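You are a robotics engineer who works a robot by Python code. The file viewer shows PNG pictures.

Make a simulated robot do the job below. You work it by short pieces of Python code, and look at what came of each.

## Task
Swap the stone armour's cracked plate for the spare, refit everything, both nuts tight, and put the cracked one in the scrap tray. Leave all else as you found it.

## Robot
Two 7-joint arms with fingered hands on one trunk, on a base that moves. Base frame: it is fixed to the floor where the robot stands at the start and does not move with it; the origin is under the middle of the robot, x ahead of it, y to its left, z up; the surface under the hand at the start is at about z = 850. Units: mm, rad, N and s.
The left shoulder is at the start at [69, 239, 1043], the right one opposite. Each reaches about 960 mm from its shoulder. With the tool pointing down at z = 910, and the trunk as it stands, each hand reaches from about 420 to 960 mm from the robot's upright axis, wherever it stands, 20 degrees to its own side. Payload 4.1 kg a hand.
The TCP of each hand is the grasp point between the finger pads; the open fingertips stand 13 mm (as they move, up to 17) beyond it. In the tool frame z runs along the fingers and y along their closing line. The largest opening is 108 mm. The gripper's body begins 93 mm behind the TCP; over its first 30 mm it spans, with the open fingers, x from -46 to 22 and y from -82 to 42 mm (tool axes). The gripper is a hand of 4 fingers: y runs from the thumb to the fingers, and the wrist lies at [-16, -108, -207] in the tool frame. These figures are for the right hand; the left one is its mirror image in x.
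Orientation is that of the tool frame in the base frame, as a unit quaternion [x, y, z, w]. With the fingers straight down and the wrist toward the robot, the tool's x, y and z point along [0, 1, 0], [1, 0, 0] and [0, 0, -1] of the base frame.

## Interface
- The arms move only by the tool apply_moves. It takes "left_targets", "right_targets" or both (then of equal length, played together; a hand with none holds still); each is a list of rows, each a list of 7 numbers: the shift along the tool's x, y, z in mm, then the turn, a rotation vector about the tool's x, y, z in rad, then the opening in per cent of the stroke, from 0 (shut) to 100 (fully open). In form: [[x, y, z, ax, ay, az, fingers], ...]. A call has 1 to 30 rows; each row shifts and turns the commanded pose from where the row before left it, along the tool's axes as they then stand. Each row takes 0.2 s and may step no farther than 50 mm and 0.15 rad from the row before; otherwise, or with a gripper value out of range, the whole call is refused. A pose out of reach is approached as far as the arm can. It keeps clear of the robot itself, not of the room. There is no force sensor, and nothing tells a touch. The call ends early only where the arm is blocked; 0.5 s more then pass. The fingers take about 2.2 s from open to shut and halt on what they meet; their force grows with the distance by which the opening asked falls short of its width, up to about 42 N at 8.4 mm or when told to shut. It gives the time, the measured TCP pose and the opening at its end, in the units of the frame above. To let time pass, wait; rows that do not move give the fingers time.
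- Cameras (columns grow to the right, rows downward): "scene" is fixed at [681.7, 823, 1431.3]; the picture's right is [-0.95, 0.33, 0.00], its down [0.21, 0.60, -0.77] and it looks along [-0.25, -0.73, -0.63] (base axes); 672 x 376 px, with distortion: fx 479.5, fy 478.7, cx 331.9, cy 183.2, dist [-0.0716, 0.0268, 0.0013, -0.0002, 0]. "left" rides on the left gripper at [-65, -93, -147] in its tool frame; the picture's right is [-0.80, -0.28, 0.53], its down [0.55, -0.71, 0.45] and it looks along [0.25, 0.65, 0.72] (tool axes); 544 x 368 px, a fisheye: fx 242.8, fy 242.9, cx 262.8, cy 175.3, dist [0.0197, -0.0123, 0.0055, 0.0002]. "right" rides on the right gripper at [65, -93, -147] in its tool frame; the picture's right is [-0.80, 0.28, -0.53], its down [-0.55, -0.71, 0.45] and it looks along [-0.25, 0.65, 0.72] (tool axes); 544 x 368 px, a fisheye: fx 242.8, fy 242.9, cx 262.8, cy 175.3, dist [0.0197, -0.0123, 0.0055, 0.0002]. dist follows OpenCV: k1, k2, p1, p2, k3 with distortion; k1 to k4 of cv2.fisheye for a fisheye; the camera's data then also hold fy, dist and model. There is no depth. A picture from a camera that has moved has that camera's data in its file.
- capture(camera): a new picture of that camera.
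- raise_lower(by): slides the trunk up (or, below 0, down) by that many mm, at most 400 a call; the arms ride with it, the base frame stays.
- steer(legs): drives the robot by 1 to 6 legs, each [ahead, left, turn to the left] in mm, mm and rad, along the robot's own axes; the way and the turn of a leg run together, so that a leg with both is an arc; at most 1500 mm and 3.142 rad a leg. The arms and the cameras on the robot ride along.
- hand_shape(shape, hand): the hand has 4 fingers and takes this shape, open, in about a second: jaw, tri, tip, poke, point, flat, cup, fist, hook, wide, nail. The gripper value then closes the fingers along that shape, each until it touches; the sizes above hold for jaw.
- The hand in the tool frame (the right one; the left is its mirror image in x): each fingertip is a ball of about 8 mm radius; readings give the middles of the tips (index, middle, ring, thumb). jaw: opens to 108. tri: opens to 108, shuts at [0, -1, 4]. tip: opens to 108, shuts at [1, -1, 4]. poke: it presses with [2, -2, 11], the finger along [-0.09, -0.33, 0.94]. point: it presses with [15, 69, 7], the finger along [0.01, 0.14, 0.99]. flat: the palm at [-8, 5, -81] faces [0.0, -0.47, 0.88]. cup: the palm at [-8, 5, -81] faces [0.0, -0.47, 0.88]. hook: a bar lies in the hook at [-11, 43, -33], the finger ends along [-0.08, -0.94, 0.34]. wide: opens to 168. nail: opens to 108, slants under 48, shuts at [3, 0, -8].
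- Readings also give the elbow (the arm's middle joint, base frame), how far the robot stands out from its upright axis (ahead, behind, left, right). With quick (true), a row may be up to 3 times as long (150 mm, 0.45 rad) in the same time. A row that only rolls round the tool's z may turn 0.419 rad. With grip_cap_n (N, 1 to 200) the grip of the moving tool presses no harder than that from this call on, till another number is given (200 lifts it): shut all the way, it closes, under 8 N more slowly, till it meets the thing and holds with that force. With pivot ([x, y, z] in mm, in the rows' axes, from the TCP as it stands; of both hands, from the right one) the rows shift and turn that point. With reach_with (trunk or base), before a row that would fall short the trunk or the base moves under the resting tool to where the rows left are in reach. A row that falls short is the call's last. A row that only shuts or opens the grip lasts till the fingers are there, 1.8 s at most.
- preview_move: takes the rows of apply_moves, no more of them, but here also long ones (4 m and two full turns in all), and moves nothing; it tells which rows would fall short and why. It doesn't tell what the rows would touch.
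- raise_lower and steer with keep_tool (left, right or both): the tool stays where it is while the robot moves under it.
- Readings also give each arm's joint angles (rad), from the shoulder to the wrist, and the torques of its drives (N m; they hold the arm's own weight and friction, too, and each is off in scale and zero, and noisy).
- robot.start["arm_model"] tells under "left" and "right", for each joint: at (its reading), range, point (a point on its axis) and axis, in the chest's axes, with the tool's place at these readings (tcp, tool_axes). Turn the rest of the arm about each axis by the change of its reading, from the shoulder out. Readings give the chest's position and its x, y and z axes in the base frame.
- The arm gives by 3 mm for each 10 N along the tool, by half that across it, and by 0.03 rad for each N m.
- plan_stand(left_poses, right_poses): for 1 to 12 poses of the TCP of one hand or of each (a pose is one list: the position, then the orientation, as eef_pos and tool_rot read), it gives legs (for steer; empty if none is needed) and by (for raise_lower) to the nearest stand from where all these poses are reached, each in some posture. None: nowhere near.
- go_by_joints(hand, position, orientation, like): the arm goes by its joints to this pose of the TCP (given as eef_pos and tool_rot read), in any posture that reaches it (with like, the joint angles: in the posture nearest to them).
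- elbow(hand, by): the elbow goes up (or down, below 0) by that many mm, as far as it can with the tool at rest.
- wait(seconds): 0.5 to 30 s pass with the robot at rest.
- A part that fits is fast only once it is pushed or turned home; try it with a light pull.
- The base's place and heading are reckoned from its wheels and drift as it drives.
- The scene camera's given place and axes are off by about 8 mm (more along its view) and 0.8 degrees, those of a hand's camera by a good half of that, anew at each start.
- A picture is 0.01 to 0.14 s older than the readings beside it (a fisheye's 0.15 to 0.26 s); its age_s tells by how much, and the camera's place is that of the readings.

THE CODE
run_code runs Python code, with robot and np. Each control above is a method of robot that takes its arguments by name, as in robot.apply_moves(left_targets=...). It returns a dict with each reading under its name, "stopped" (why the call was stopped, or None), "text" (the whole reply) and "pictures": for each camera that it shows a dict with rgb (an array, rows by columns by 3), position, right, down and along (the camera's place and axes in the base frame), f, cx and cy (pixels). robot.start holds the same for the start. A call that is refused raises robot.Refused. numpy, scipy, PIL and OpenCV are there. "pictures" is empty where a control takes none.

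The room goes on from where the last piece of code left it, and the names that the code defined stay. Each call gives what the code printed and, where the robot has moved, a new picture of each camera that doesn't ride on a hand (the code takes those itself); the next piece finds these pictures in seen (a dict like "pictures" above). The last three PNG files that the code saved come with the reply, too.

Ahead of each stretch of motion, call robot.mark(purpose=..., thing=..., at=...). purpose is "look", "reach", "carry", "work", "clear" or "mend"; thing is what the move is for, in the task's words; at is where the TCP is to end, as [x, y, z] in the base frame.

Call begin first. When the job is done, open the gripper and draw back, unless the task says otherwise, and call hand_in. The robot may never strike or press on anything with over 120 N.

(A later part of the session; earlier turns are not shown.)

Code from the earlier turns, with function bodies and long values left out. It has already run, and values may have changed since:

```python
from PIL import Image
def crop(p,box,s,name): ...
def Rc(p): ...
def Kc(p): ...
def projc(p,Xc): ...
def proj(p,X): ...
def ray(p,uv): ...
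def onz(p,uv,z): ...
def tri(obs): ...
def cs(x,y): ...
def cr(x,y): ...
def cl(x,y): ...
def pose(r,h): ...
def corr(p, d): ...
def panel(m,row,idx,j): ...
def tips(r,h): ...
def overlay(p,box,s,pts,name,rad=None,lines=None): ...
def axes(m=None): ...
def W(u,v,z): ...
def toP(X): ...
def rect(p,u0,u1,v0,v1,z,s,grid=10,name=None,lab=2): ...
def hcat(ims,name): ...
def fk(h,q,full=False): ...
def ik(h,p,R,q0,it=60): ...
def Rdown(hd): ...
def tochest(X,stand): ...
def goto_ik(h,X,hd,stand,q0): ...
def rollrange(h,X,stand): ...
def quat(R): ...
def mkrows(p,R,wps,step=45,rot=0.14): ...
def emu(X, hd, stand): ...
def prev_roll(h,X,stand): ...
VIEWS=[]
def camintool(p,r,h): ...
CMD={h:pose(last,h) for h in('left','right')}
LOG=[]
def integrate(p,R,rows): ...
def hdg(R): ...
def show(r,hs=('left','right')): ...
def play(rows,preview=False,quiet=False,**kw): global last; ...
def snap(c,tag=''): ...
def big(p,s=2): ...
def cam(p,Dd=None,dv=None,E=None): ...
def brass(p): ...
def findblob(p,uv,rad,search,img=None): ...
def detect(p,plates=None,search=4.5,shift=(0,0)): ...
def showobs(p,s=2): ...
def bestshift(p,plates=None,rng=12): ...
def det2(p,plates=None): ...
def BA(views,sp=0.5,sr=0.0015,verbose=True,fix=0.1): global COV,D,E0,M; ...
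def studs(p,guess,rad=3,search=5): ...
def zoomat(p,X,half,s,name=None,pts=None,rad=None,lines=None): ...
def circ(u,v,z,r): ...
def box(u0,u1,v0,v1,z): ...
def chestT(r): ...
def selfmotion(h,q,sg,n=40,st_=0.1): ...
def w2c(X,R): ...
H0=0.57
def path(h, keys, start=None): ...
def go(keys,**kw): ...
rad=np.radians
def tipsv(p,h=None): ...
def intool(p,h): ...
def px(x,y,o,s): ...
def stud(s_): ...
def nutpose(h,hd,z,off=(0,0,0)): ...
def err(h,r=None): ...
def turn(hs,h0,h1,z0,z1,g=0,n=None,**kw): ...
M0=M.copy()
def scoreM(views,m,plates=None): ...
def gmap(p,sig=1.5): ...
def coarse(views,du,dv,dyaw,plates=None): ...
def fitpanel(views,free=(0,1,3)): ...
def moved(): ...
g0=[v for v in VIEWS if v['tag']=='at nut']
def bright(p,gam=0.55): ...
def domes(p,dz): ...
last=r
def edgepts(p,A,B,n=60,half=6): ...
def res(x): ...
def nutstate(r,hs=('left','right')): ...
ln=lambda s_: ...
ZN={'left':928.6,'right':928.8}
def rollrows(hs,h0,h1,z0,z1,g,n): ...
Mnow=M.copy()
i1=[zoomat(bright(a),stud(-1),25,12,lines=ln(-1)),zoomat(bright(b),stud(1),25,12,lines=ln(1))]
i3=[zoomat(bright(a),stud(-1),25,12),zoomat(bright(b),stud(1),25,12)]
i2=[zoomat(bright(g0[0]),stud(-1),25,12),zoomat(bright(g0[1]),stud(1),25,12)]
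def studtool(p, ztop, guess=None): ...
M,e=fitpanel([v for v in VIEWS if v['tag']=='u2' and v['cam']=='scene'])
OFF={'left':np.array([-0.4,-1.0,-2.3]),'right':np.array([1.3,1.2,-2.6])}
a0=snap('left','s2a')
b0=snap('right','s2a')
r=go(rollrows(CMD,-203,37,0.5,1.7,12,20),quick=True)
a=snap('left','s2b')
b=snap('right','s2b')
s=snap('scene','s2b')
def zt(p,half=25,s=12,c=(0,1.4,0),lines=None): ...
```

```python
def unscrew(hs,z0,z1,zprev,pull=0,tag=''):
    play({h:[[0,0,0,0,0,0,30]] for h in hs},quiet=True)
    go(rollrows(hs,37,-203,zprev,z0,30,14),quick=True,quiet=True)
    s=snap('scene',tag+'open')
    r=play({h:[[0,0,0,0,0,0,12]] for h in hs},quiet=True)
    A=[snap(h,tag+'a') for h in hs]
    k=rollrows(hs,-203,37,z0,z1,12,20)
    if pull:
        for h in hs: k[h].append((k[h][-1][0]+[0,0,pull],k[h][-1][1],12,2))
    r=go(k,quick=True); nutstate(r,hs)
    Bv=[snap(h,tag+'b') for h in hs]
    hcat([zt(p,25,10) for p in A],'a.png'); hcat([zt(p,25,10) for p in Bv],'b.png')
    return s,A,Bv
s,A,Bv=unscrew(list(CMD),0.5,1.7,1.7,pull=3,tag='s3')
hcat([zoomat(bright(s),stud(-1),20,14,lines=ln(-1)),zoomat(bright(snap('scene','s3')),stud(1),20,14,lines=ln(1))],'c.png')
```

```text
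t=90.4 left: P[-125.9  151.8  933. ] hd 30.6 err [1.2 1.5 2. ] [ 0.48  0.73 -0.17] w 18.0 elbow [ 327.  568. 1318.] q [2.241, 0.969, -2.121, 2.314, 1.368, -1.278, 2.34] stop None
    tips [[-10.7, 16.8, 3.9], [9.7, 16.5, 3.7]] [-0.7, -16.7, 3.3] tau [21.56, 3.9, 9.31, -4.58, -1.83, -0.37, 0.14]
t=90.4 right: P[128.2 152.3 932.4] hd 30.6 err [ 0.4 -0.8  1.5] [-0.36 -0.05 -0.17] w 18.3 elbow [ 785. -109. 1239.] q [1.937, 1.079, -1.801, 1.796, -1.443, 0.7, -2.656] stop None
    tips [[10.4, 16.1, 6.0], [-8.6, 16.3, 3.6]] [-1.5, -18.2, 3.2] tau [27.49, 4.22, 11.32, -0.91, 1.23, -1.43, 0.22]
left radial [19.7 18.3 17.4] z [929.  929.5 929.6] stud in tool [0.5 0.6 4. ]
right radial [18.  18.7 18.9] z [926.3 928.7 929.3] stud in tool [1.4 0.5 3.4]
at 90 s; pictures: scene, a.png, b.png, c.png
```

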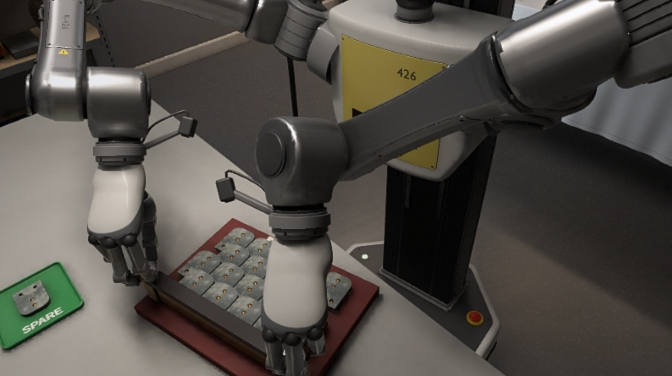

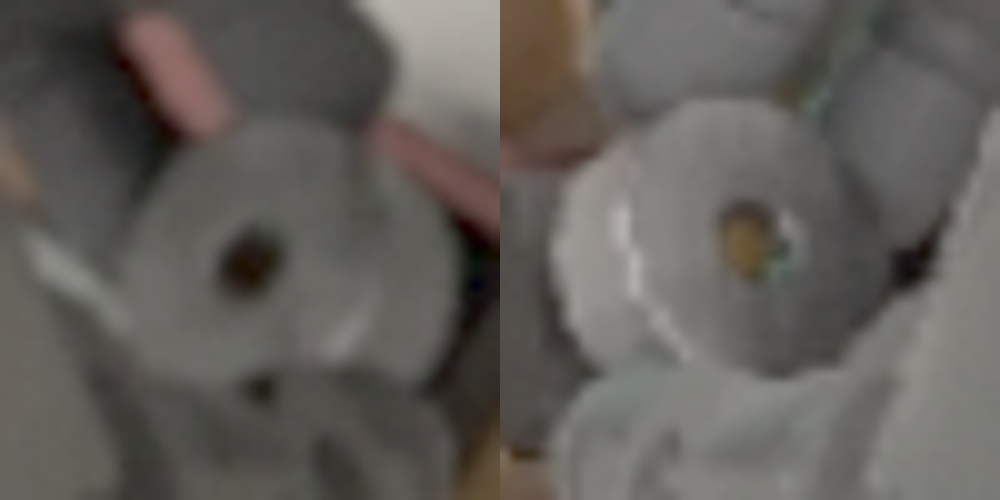

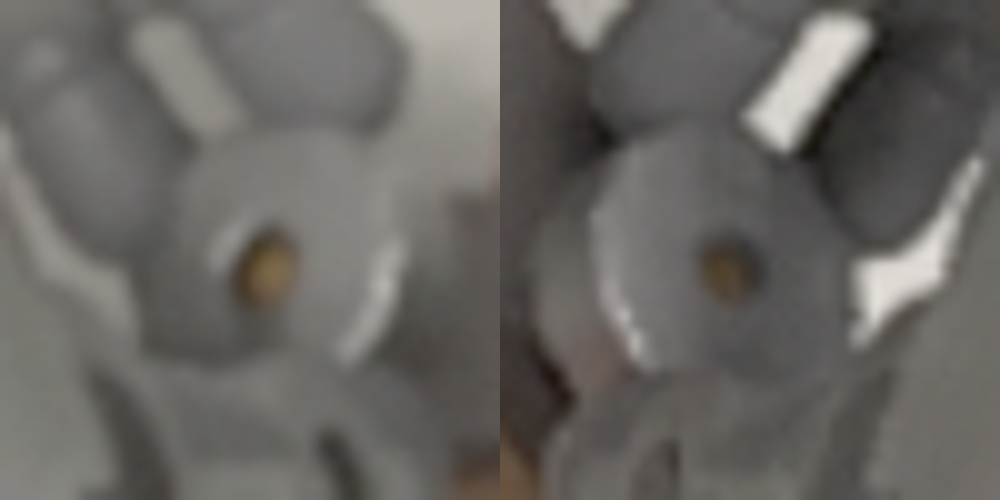

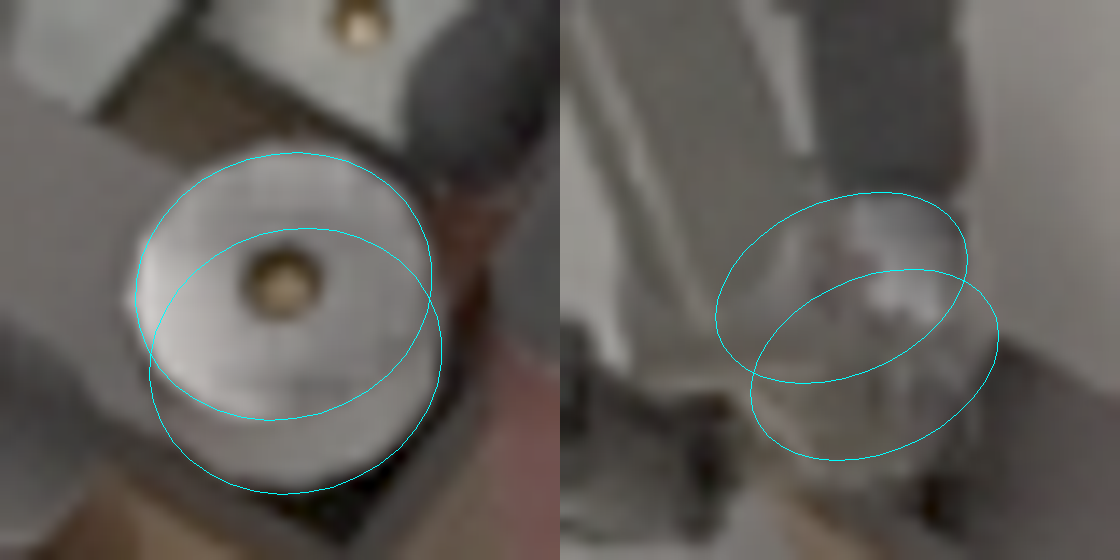

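```python
hs=list(CMD)
play({h:[[0,0,0,0,0,0,30]] for h in hs},quiet=True)
r=go(rollrows(hs,37,-203,4.7,1.0,30,14),quick=True)
a=snap('left','r4'); b=snap('right','r4'); s=snap('scene','r4')
def vget(tag,c): return [v for v in VIEWS if v['tag']==tag and v['cam']==c][-1]
def stack(rows_,name):
    w=max(sum(i.width for i in r_) for r_ in rows_); h=sum(r_[0].height for r_ in rows_); im=Image.new('RGB',(w,h)); y=0
    for r_ in rows_:
        x=0
        for i in r_: im.paste(i,(x,y)); x+=i.width
        y+=r_[0].height
    im.save(name)
stack([[zt(vget(t,c),34,7,c=(0,1.4,8)) for t in('at nut','r2','r4')] for c in('left','right')],'a.png')
hcat([zoomat(bright(vget(t,'scene')),stud(-1),20,12,lines=ln(-1)) for t in('r2','s3open','r4')],'b.png')
```

```text
t=95.4 left: P[-125.1  153.2  930.8] hd -209.4 err [0.9 0.3 3.5] [-0.11  0.4  -0.17] w 32.4 elbow [ 416.  590. 1197.] q [1.824, 0.794, -1.564, 1.546, 2.347, -1.948, -2.423] stop None
    tips [[-8.6, 23.0, 4.4], [8.0, 23.4, 4.2]] [1.3, -23.1, 3.0] tau [25.87, 6.5, 8.47, -1.84, -0.52, -0.51, 0.11]
t=95.4 right: P[127.4 154.8 932.3] hd -209.5 err [-0.1 -0.2  5.1] [-0.44  0.37 -0.25] w 32.7 elbow [ 774.   44. 1213.] q [1.93, 0.66, -2.138, 1.107, -0.3, 1.623, 0.843] stop None
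    tips [[9.1, 23.8, 4.2], [-9.0, 24.0, 4.2]] [-2.1, -24.7, 2.9] tau [28.96, 6.12, 5.76, -2.06, 1.65, 0.83, 0.02]
at 95 s; pictures: scene, a.png, b.png
```

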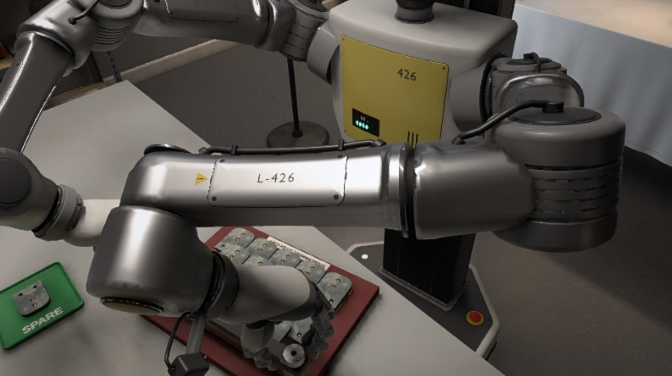

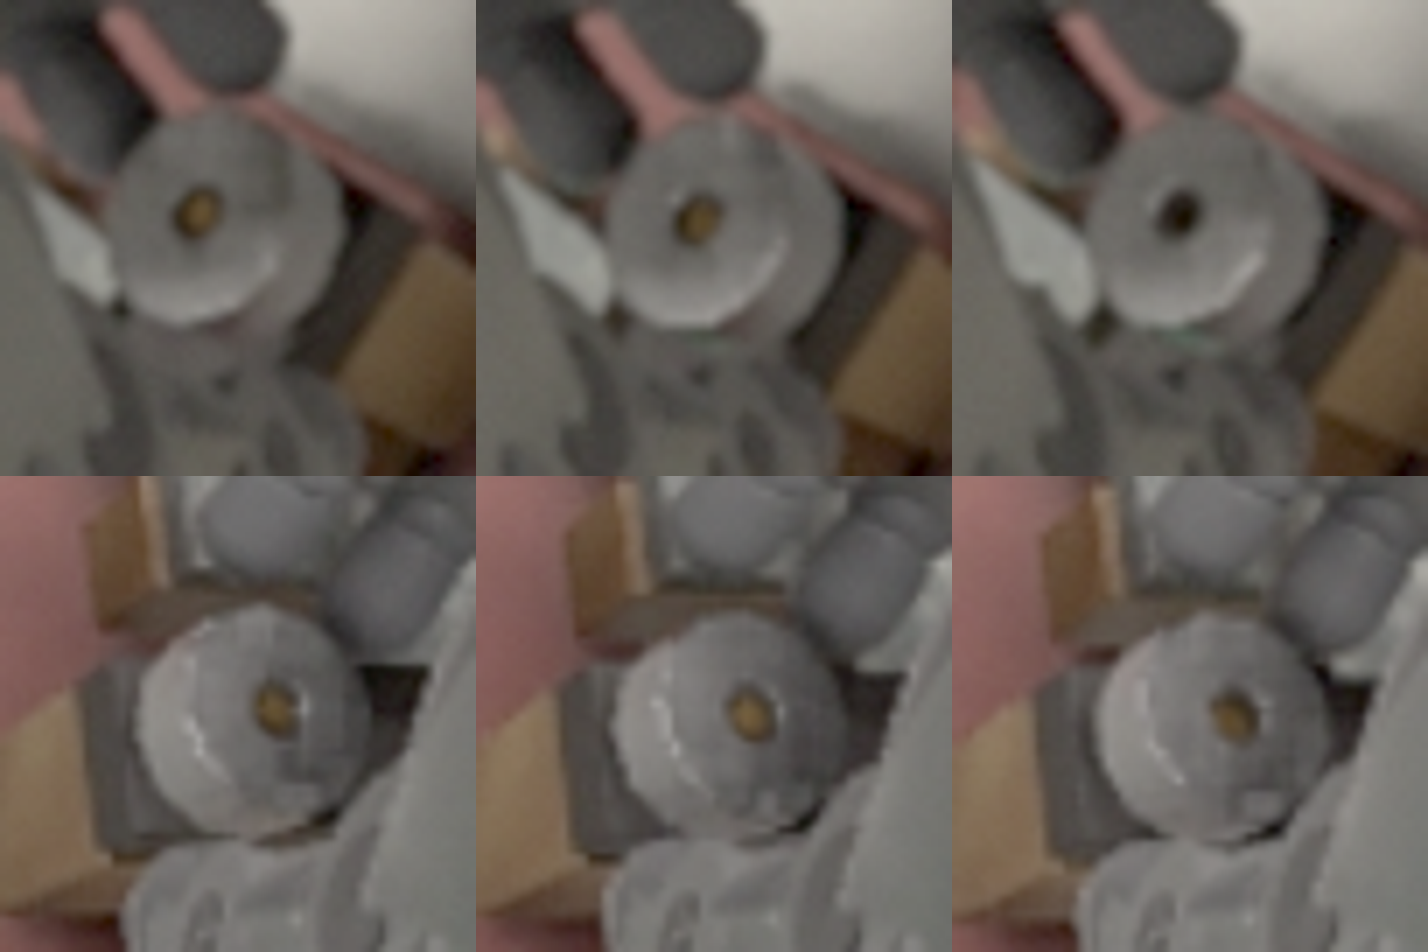

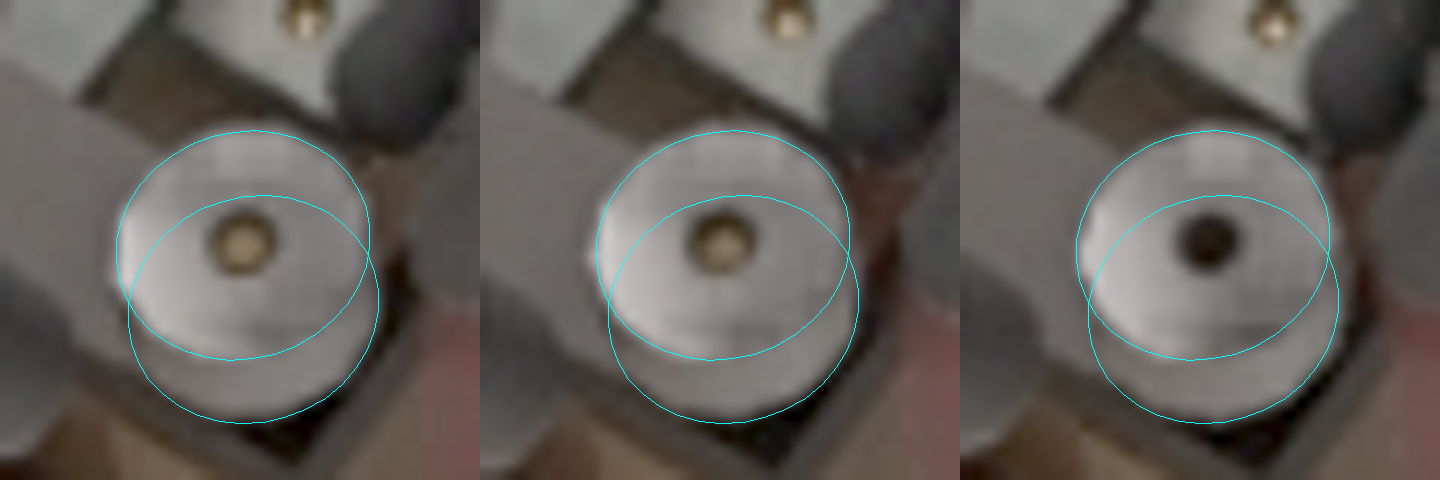

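```python
OFF={'left':np.array([-0.8,-1.0,-2.8]),'right':np.array([0.6,0.8,-3.2])}
def stroke(hs,z0,z1,pull=3,tag='',g=12):
    go(rollrows(hs,-203,-203,z0,z0,g,1),quiet=True)
    r=play({h:[[0,0,0,0,0,0,g]] for h in hs},quiet=True)
    A=[snap(h,tag+'a') for h in hs]
    k=rollrows(hs,-203,37,z0,z1,g,18)
    if pull:
        for h in hs: k[h].append((k[h][-1][0]+[0,0,pull],k[h][-1][1],g,2))
    r=go(k,quick=True); nutstate(r,hs)
    Bv=[snap(h,tag+'b') for h in hs]
    stack([[zt(p,28,8) for p in A],[zt(p,28,8) for p in Bv]],'a.png')
def rewind(hs,z0,z1,tag=''):
    play({h:[[0,0,0,0,0,0,30]] for h in hs},quiet=True)
    go(rollrows(hs,37,-203,z0,z1,30,12),quick=True,quiet=True)
    return [snap(c,tag) for c in list(hs)+['scene']]
stroke(hs,0.7,1.5,4,'s4')
```

```text
t=101.4 left: P[-127.8  151.6  932.9] hd 30.7 err [0.3 2.9 1.6] [-0.01  0.58 -0.05] w 18.2 elbow [ 327.  573. 1311.] q [2.225, 0.979, -2.103, 2.314, 1.363, -1.283, 2.335] stop None
    tips [[-10.4, 16.1, 5.9], [8.6, 15.9, 3.8]] [-0.1, -17.7, 2.8] tau [22.58, 3.71, 8.71, -4.57, -1.84, -0.95, 0.07]
t=101.4 right: P[127.4 150.3 932.2] hd 30.5 err [-1.  -1.1  1.1] [-0.47 -0.03 -0.28] w 18.5 elbow [ 786. -109. 1242.] q [1.941, 1.077, -1.81, 1.801, -1.447, 0.695, -2.649] stop None
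    tips [[9.7, 15.1, 5.4], [-10.4, 16.6, 4.2]] [0.4, -17.7, 2.6] tau [25.76, 5.49, 9.4, -2.02, 0.65, -0.53, -0.08]
left radial [18.7 18.8 17.5] z [926.8 929.1 930.2] stud in tool [-1.2 -0.2  3.8]
right radial [16.6 17.9 19.6] z [926.7 927.9 929.7] stud in tool [-0.3  1.9  3.1]
at 101 s; pictures: scene, a.png
```

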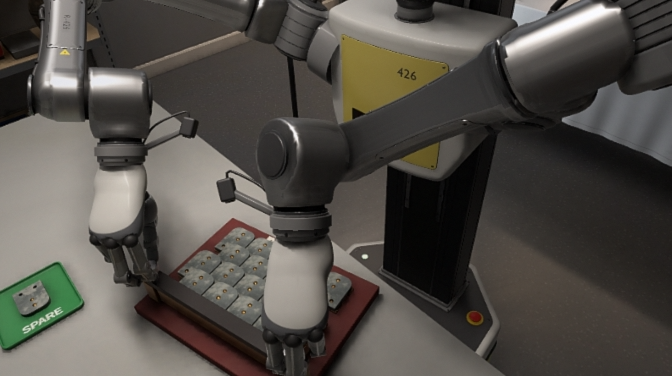

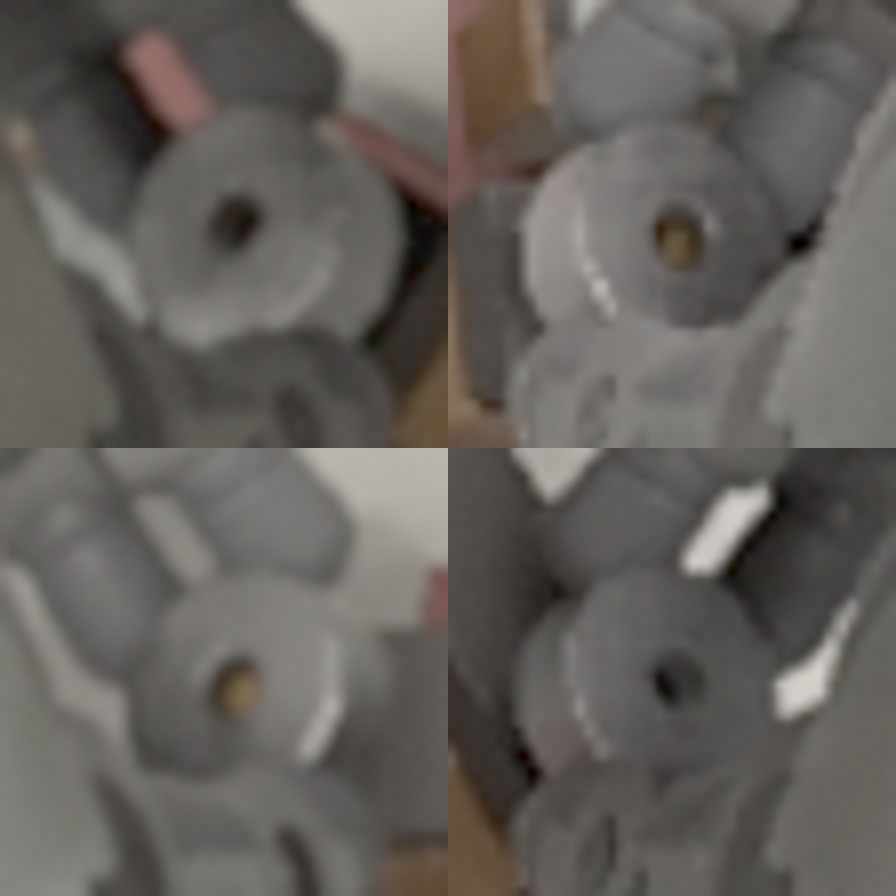

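```python
V=rewind(hs,5.5,1.2,'r5')
stack([[zt(vget(t,c),34,7,c=(0,1.4,8)) for t in('at nut','r4','r5')] for c in('left','right')],'b.png')
stroke(hs,1.2,2.0,4,'s5')
```

```text
t=113.5 left: P[-125.   151.1  930.4] hd 30.5 err [ 1.7  0.4 -1.4] [ 0.23  0.66 -0.28] w 19.5 elbow [ 330.  572. 1314.] q [2.229, 0.972, -2.11, 2.316, 1.361, -1.281, 2.339] stop None
    tips [[-8.8, 15.4, 3.6], [9.9, 16.0, 4.5]] [-0.2, -16.2, 3.0] tau [21.09, 4.8, 7.39, -4.35, -1.6, -1.35, 0.03]
t=113.5 right: P[127.  150.3 931.1] hd 30.7 err [-1.2 -0.8 -0.5] [-0.36 -0.05 -0.05] w 16.0 elbow [ 783. -109. 1244.] q [1.957, 1.079, -1.833, 1.806, -1.436, 0.677, -2.655] stop None
    tips [[9.8, 14.4, 4.8], [-8.9, 17.7, 4.4]] [-0.3, -17.3, 2.5] tau [26.1, 6.55, 9.77, -1.96, 0.71, -0.29, -0.01]
left radial [16.9 16.9 17.9] z [926.7 926.  927.4] stud in tool [1.  1.6 1.4]
right radial [16.4 18.1 18.9] z [926.2 926.6 928.7] stud in tool [-0.6  1.6  2.1]
at 113 s; pictures: scene, b.png, a.png
```

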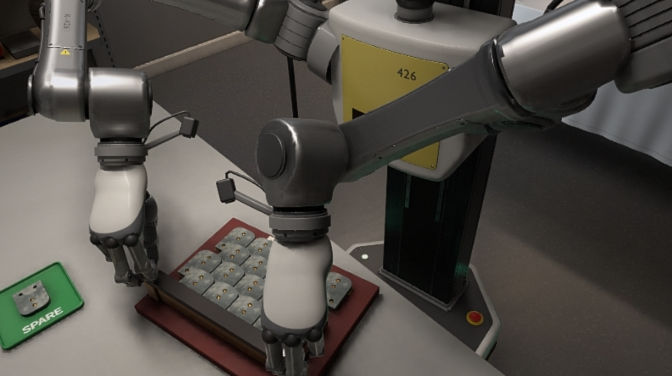

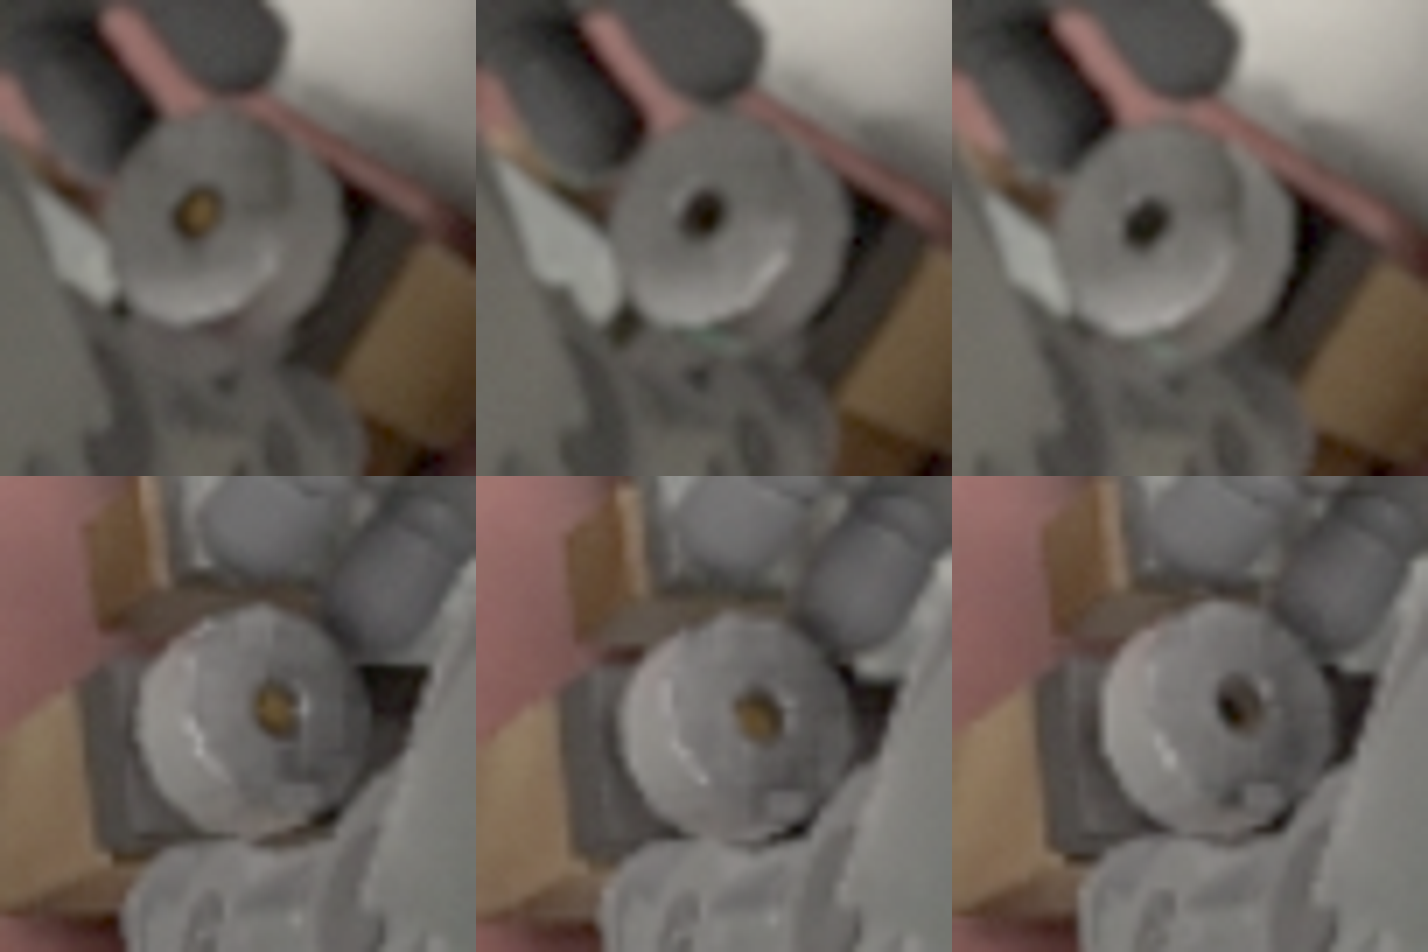

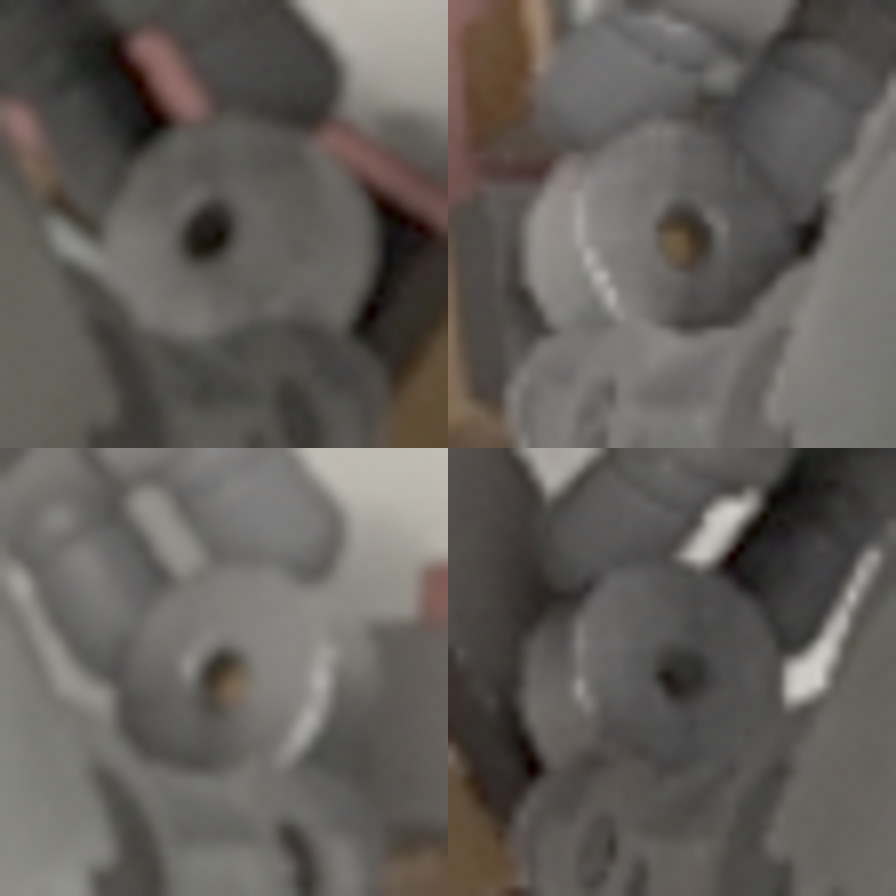

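```python
def stroke(hs,z0,z1,pull=3,tag='',g=12):
    r=play({h:[[0,0,0,0,0,0,g]] for h in hs},quiet=True)
    A=[snap(h,tag+'a') for h in hs]
    k=rollrows(hs,-203,37,z0,z1,g,18)
    if pull:
        for h in hs: k[h].append((k[h][-1][0]+[0,0,pull],k[h][-1][1],g,2))
    r=go(k,quick=True,quiet=True)
    for h in hs: print(h,'err',err(h).round(1),'w',r[h+'_width'],'z',r[h+'_eef_pos'][2],'tau',r[h+'_joint torques'])
    Bv=[snap(h,tag+'b') for h in hs]
    stack([[zt(p,28,5) for p in A]+[zt(p,28,5) for p in Bv]],'a.png')
V=rewind(hs,6,2.0,'r6')
stroke(hs,2.0,2.8,4,'s6')
```

```text
left err [ 0.9  2.7 -0.3] w 17.6 z 932.3 tau [20.9, 3.69, 7.17, -3.39, -1.22, -1.26, 0.0]
right err [ 0.2 -1.4 -0.9] w 19.8 z 931.5 tau [27.66, 4.43, 10.96, -1.12, 1.2, -1.08, 0.18]
at 125 s; pictures: scene, a.png
```

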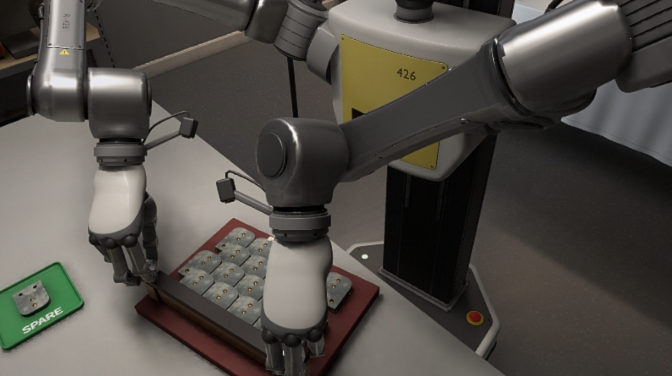

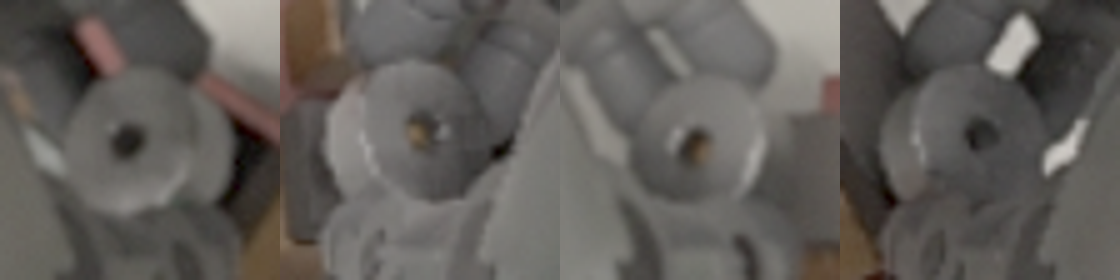

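```python
NS=6; zc=2.8
for i in range(3):
    NS+=1
    V=rewind(hs,zc+3.5,zc-0.1,f'r{NS}')
    stroke(hs,zc-0.1,zc+0.6,3.5,f's{NS}'); zc+=0.65
    if max(err(h)[2] for h in hs)>1.9: break
stack([[zt(vget(t,c),34,6,c=(0,1.4,8)) for t in('at nut','r6',f'r{NS}')] for c in('left','right')],'b.png')
print(NS,zc)
```

```text
left err [-0.1  3.3  0.4] w 19.2 z 933.1 tau [18.97, 3.34, 7.56, -3.06, -1.22, -0.52, 0.05]
right err [-1.7 -0.1  0.3] w 20.8 z 932.8 tau [24.65, 2.09, 9.16, -1.19, 0.99, -0.7, 0.05]
left err [1.7 1.3 1. ] w 19.2 z 934.4 tau [19.09, 2.76, 6.95, -3.28, -1.28, -0.44, 0.03]
right err [-1.3  0.6  0.9] w 19.6 z 934.1 tau [23.44, 3.35, 8.89, -1.66, 0.82, -0.4, 0.03]
left err [ 0.7  4.5 -2.5] w 13.1 z 931.5 tau [19.03, 3.58, 7.25, -2.59, -1.17, -0.46, 0.08]
right err [ 1.4  0.7 -1.3] w 14.8 z 932.5 tau [24.18, 2.32, 10.02, 0.65, 1.65, -0.88, 0.15]
9 4.75
at 161 s; pictures: scene, a.png, b.png
```

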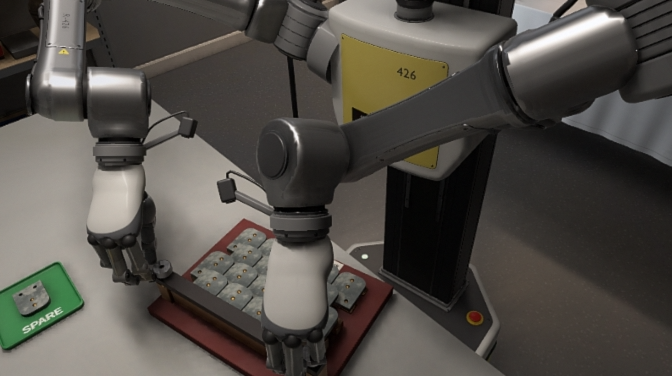

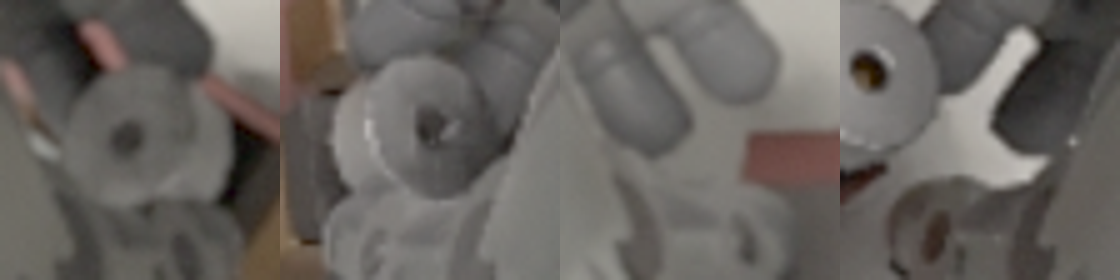

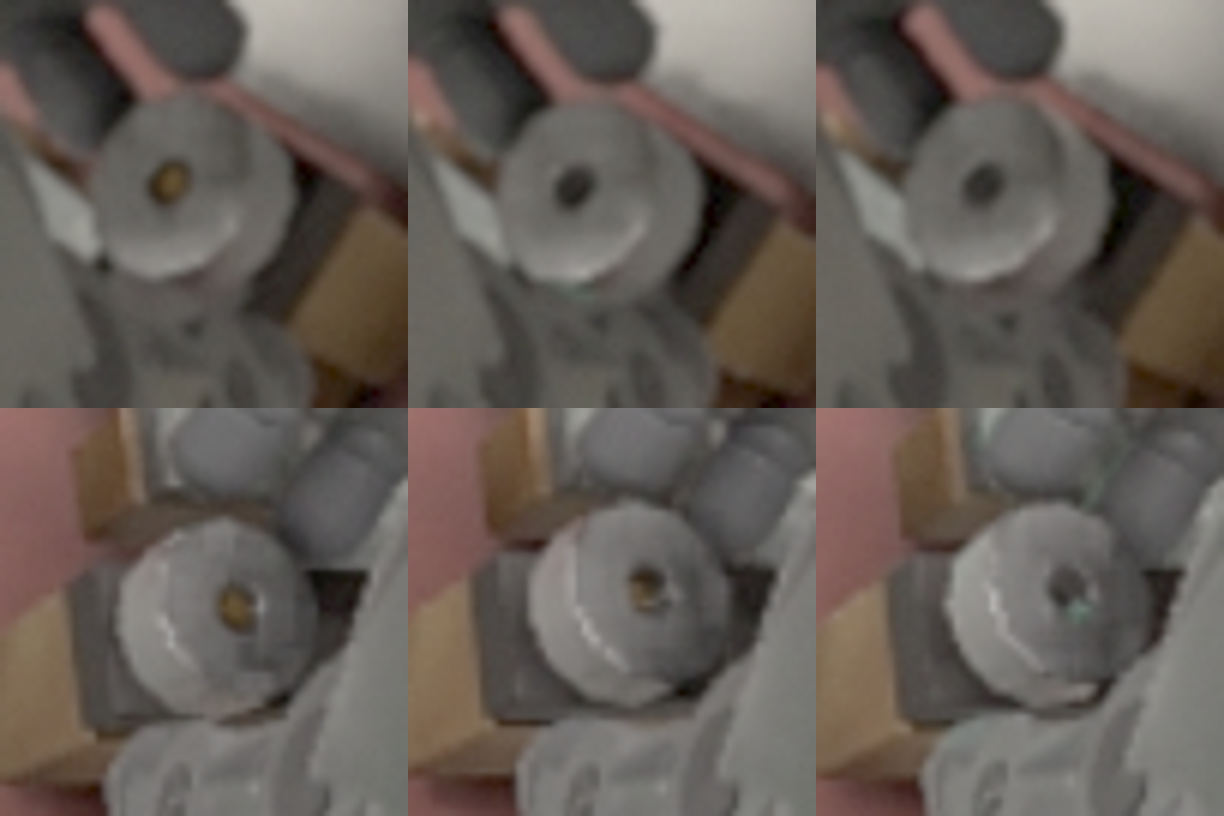

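```python
a=snap('left','m2'); b=snap('right','m2'); s=snap('scene','m2')
sc_,M=coarse([s,a,b],np.arange(-33,10,3),np.arange(-15,16,3),np.arange(-.1,.101,.02))
for p in(s,a,b):
    print(det2(p),len(p['obs']))
    if len(p['obs'])>3: m,e=fitpanel([p]); print(p['cam'],m[:4],e)
M,e=fitpanel([s,a,b]); print(M,e,moved())
print(last['text'])
for h in CMD: print(toP(tips(last,h))[[0,1,3]])
big(bright(a,.7)).save('a.png'); big(bright(b,.7)).save('b.png'); crop(bright(s,.7),(70,200,400,376),4,'c.png')
```

```text
[1 0] 14
scene [577.38 328.98 879.94   0.68] 0.08439106730430453
[-1  1] 16
left [576.35 329.39 879.94   0.68] 0.3717977337540287
[-1  1] 30
right [578.58 328.18 879.94   0.68] 0.2627598653864183
[577.93 328.19 879.94   0.69  45.93  37.98   8.05  12.94] 0.9195573839169368 (np.float64(-19.8), np.float64(-16.0), np.float64(-0.02))
time: 161.2
left_eef_pos: [634.9, 516.9, 931.5]
left_tool_rot: [0.18, 0.984, 0.001, -0.004]
left_width: 13.1
left_shape: tri
left_fingertips: [[-9.2, 14.0, 3.6], [8.7, 14.2, 3.9], [26.5, -8.1, -59.6], [-0.4, -14.8, 4.2]]
left_joint angles: [2.201, 0.99, -2.082, 2.316, 1.347, -1.306, 2.33]
left_joint torques: [19.03, 3.58, 7.25, -2.59, -1.17, -0.46, 0.08]
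left_elbow: [326.1, 579.4, 1307.3]
right_eef_pos: [796.0, 317.6, 932.5]
right_tool_rot: [0.18, 0.984, -0.003, 0.004]
right_width: 14.8
right_shape: tri
right_fingertips: [[10.5, 14.6, 4.6], [-9.7, 13.6, 4.2], [-27.1, -7.5, -59.7], [-0.2, -15.4, 3.2]]
right_joint angles: [1.95, 1.073, -1.822, 1.794, -1.443, 0.686, -2.651]
right_joint torques: [24.18, 2.32, 10.02, 0.65, 1.65, -0.88, 0.15]
right_elbow: [787.7, -106.7, 1242.5]
left joints allow a turn about the tool's z of: [1.396, -1.745]
right joints allow a turn about the tool's z of: [1.571, -0.175]
trunk travel left (down, up): [-551.0, 389.0]
robot x, y, heading: [240.7, 59.2, 0.57]
stands out: [664.0, 289.0, 471.0, 518.0]
chest position: [245.0, 64.8, 1044.7]
chest axes: [[0.8425, 0.5387, -0.0047], [-0.5387, 0.8425, 0.0004], [0.0042, 0.0022, 1.0]]
[[-108.49  180.63  927.83]
 [-124.12  171.9   927.68]
 [-101.81  151.26  927.29]]
[[130.45 169.09 927.74]
 [148.47 178.26 928.33]
 [154.63 148.37 929.37]]
at 161 s; pictures: a.png, b.png, c.png
```

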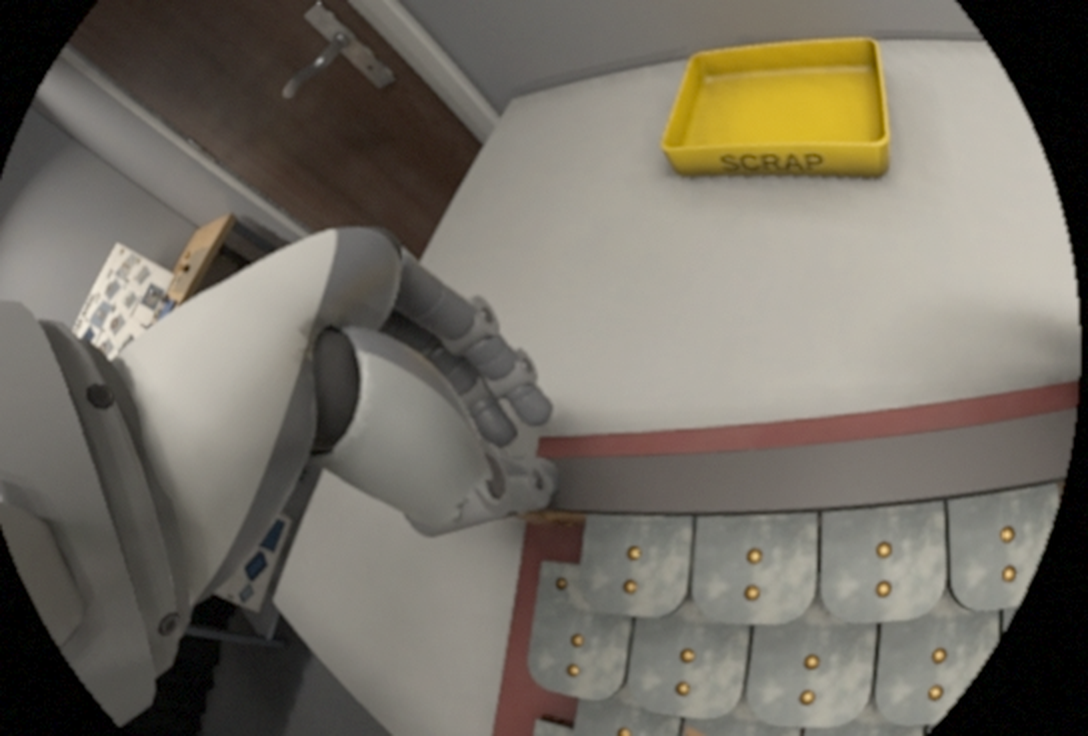

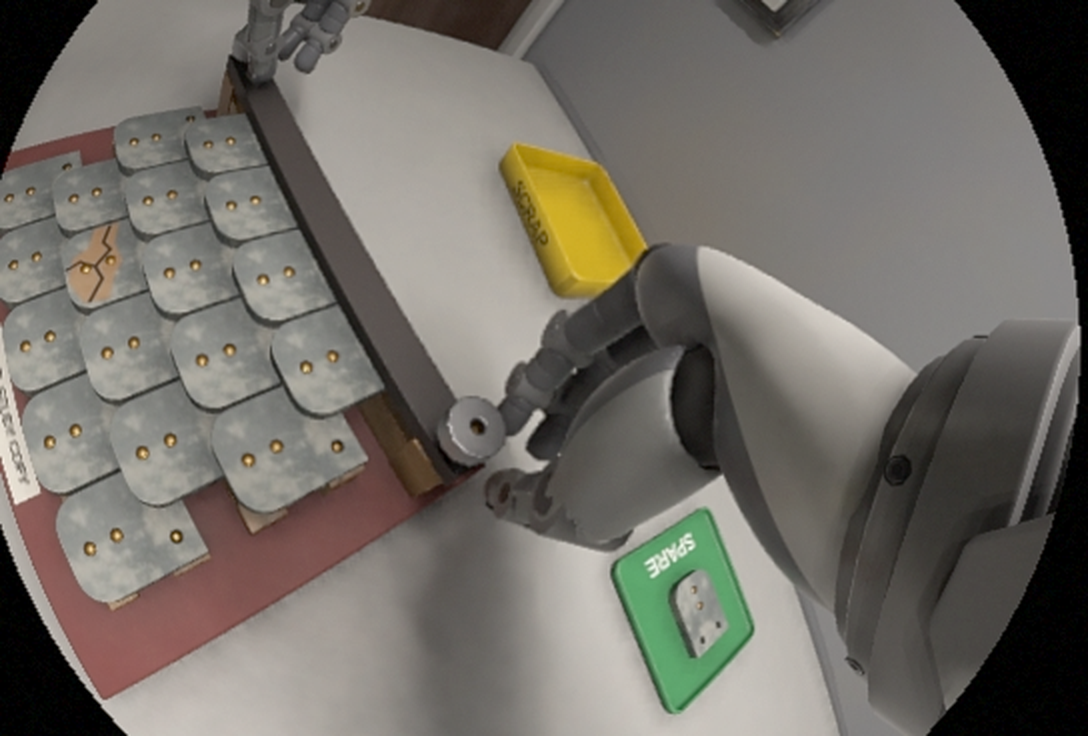

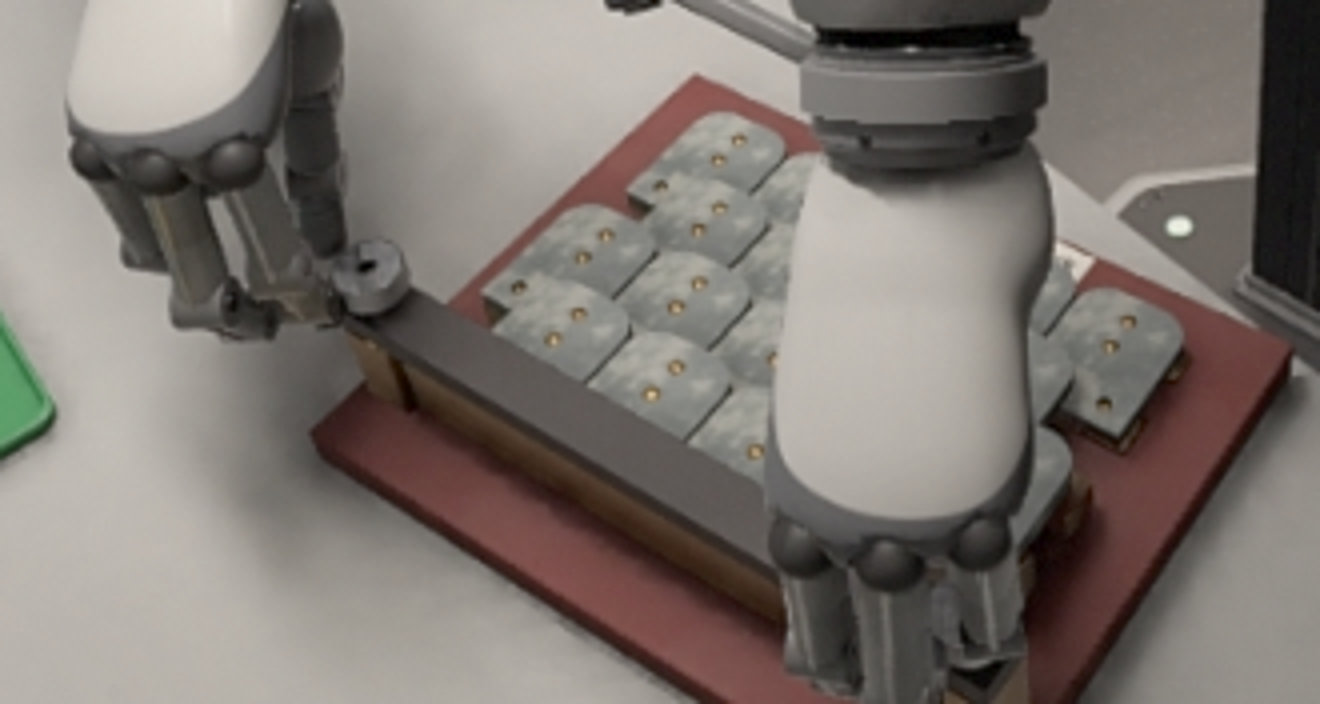

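```python
Mk=M.copy(); M=M0.copy()
for r in LOG[-28:]:
    print(r['time'],[(toP(pose(r,h)[0]).round(1).tolist(),round(np.degrees(hdg(pose(r,h)[1])-H0)),r[h+'_width']) for h in hs],r['chest position'][2], r['text'].split('\n')[0][:80] if not r['text'].startswith('time') else '')
M=Mk
stack([[zt(vget(f's{n}'+t,c),30,4) for n in(6,7,8,9) for t in'ab'] for c in hs],'a.png')
for n in(5,6,7,8,9):
    p=vget(f'r{n}','scene'); M=np.array([596.67,320.65,879.94,0.6785,*M[4:]]); det2(p); print(n,len(p['obs']),fitpanel([p])[0][:4].round(3).tolist() if len(p['obs'])>3 else '')
M=Mk
```

```text
85.3 [([-127.0, 147.8, 929.5], -203, 19.9), ([126.9, 145.0, 929.4], -203, 19.2)] 1044.2 
90.4 [([-126.4, 146.7, 933.0], 37, 18.0), ([127.6, 144.6, 932.4], 37, 18.3)] 1044.1 
91.9 [([-125.9, 145.4, 935.4], 37, 32.8), ([125.1, 144.0, 934.4], 37, 32.7)] 1044.2 
95.4 [([-125.6, 148.1, 930.8], -203, 32.4), ([126.9, 147.0, 932.3], -203, 32.7)] 1043.0 
96.1 [([-126.9, 147.0, 931.1], -203, 20.1), ([126.7, 144.9, 930.0], -203, 19.9)] 1043.1 
96.8 [([-126.9, 147.1, 930.9], -203, 19.0), ([126.9, 145.0, 929.8], -203, 18.5)] 1043.1 
101.4 [([-128.3, 146.6, 932.9], 37, 18.2), ([126.8, 142.5, 932.2], 37, 18.5)] 1042.8 
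103.0 [([-127.7, 146.5, 934.6], 37, 34.1), ([126.9, 142.1, 933.2], 37, 31.2)] 1044.3 
106.7 [([-128.8, 149.3, 930.4], -203, 34.0), ([127.0, 143.8, 929.0], -203, 31.2)] 1043.6 
108.2 [([-128.8, 149.1, 930.1], -203, 21.2), ([126.7, 144.3, 928.3], -203, 17.6)] 1043.7 
108.8 [([-128.8, 149.2, 930.2], -203, 20.7), ([126.7, 144.2, 928.2], -203, 17.2)] 1043.7 
113.5 [([-125.5, 146.1, 930.4], 37, 19.5), ([126.5, 142.6, 931.1], 37, 16.0)] 1044.0 
115.6 [([-127.7, 146.1, 932.5], 37, 32.6), ([127.1, 142.5, 934.5], 37, 33.3)] 1042.9 
119.2 [([-128.2, 149.4, 930.7], -203, 32.3), ([127.2, 145.9, 929.3], -203, 33.3)] 1043.8 
120.5 [([-128.3, 149.4, 930.2], -203, 22.1), ([126.8, 145.8, 928.9], -203, 20.7)] 1043.7 
125.2 [([-127.8, 146.9, 932.3], 37, 17.6), ([127.8, 143.3, 931.5], 36, 19.8)] 1044.2 
127.4 [([-128.6, 146.4, 933.8], 37, 33.4), ([126.4, 143.6, 932.7], 36, 33.3)] 1045.0 
130.9 [([-128.2, 149.7, 928.7], -203, 33.4), ([126.5, 144.3, 928.6], -203, 33.4)] 1043.0 
132.2 [([-128.0, 149.6, 928.8], -203, 19.8), ([126.6, 144.0, 928.4], -203, 20.6)] 1042.9 
137.5 [([-128.9, 146.5, 933.1], 37, 19.2), ([125.6, 142.6, 932.8], 37, 20.8)] 1044.6 
139.2 [([-128.9, 146.4, 933.2], 37, 30.8), ([125.5, 142.7, 932.9], 37, 32.3)] 1044.6 
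142.8 [([-128.3, 149.3, 930.3], -203, 31.2), ([126.8, 144.7, 929.1], -203, 32.3)] 1043.0 
145.1 [([-127.7, 149.3, 930.5], -203, 20.3), ([126.4, 143.6, 929.3], -203, 20.1)] 1043.0 
149.8 [([-126.2, 146.6, 934.4], 37, 19.2), ([125.3, 143.4, 934.1], 37, 19.6)] 1044.1 
151.3 [([-126.2, 146.6, 934.3], 37, 32.2), ([125.5, 143.5, 933.9], 37, 30.9)] 1044.1 
154.6 [([-128.4, 148.8, 930.0], -203, 32.6), ([125.9, 145.7, 928.0], -203, 30.9)] 1043.5 
155.8 [([-128.5, 148.3, 930.5], -203, 18.3), ([125.8, 145.6, 929.1], -203, 19.6)] 1043.9 
161.2 [([-129.3, 147.9, 931.5], 37, 13.1), ([127.0, 145.5, 932.5], 37, 14.8)] 1044.7 
5 12 [595.816, 321.354, 879.94, 0.675]
6 12 [595.288, 321.226, 879.94, 0.671]
7 12 [595.302, 321.749, 879.94, 0.673]
8 12 [595.28, 321.771, 879.94, 0.672]
9 14 [595.265, 321.994, 879.94, 0.672]
at 161 s; pictures: a.png
```

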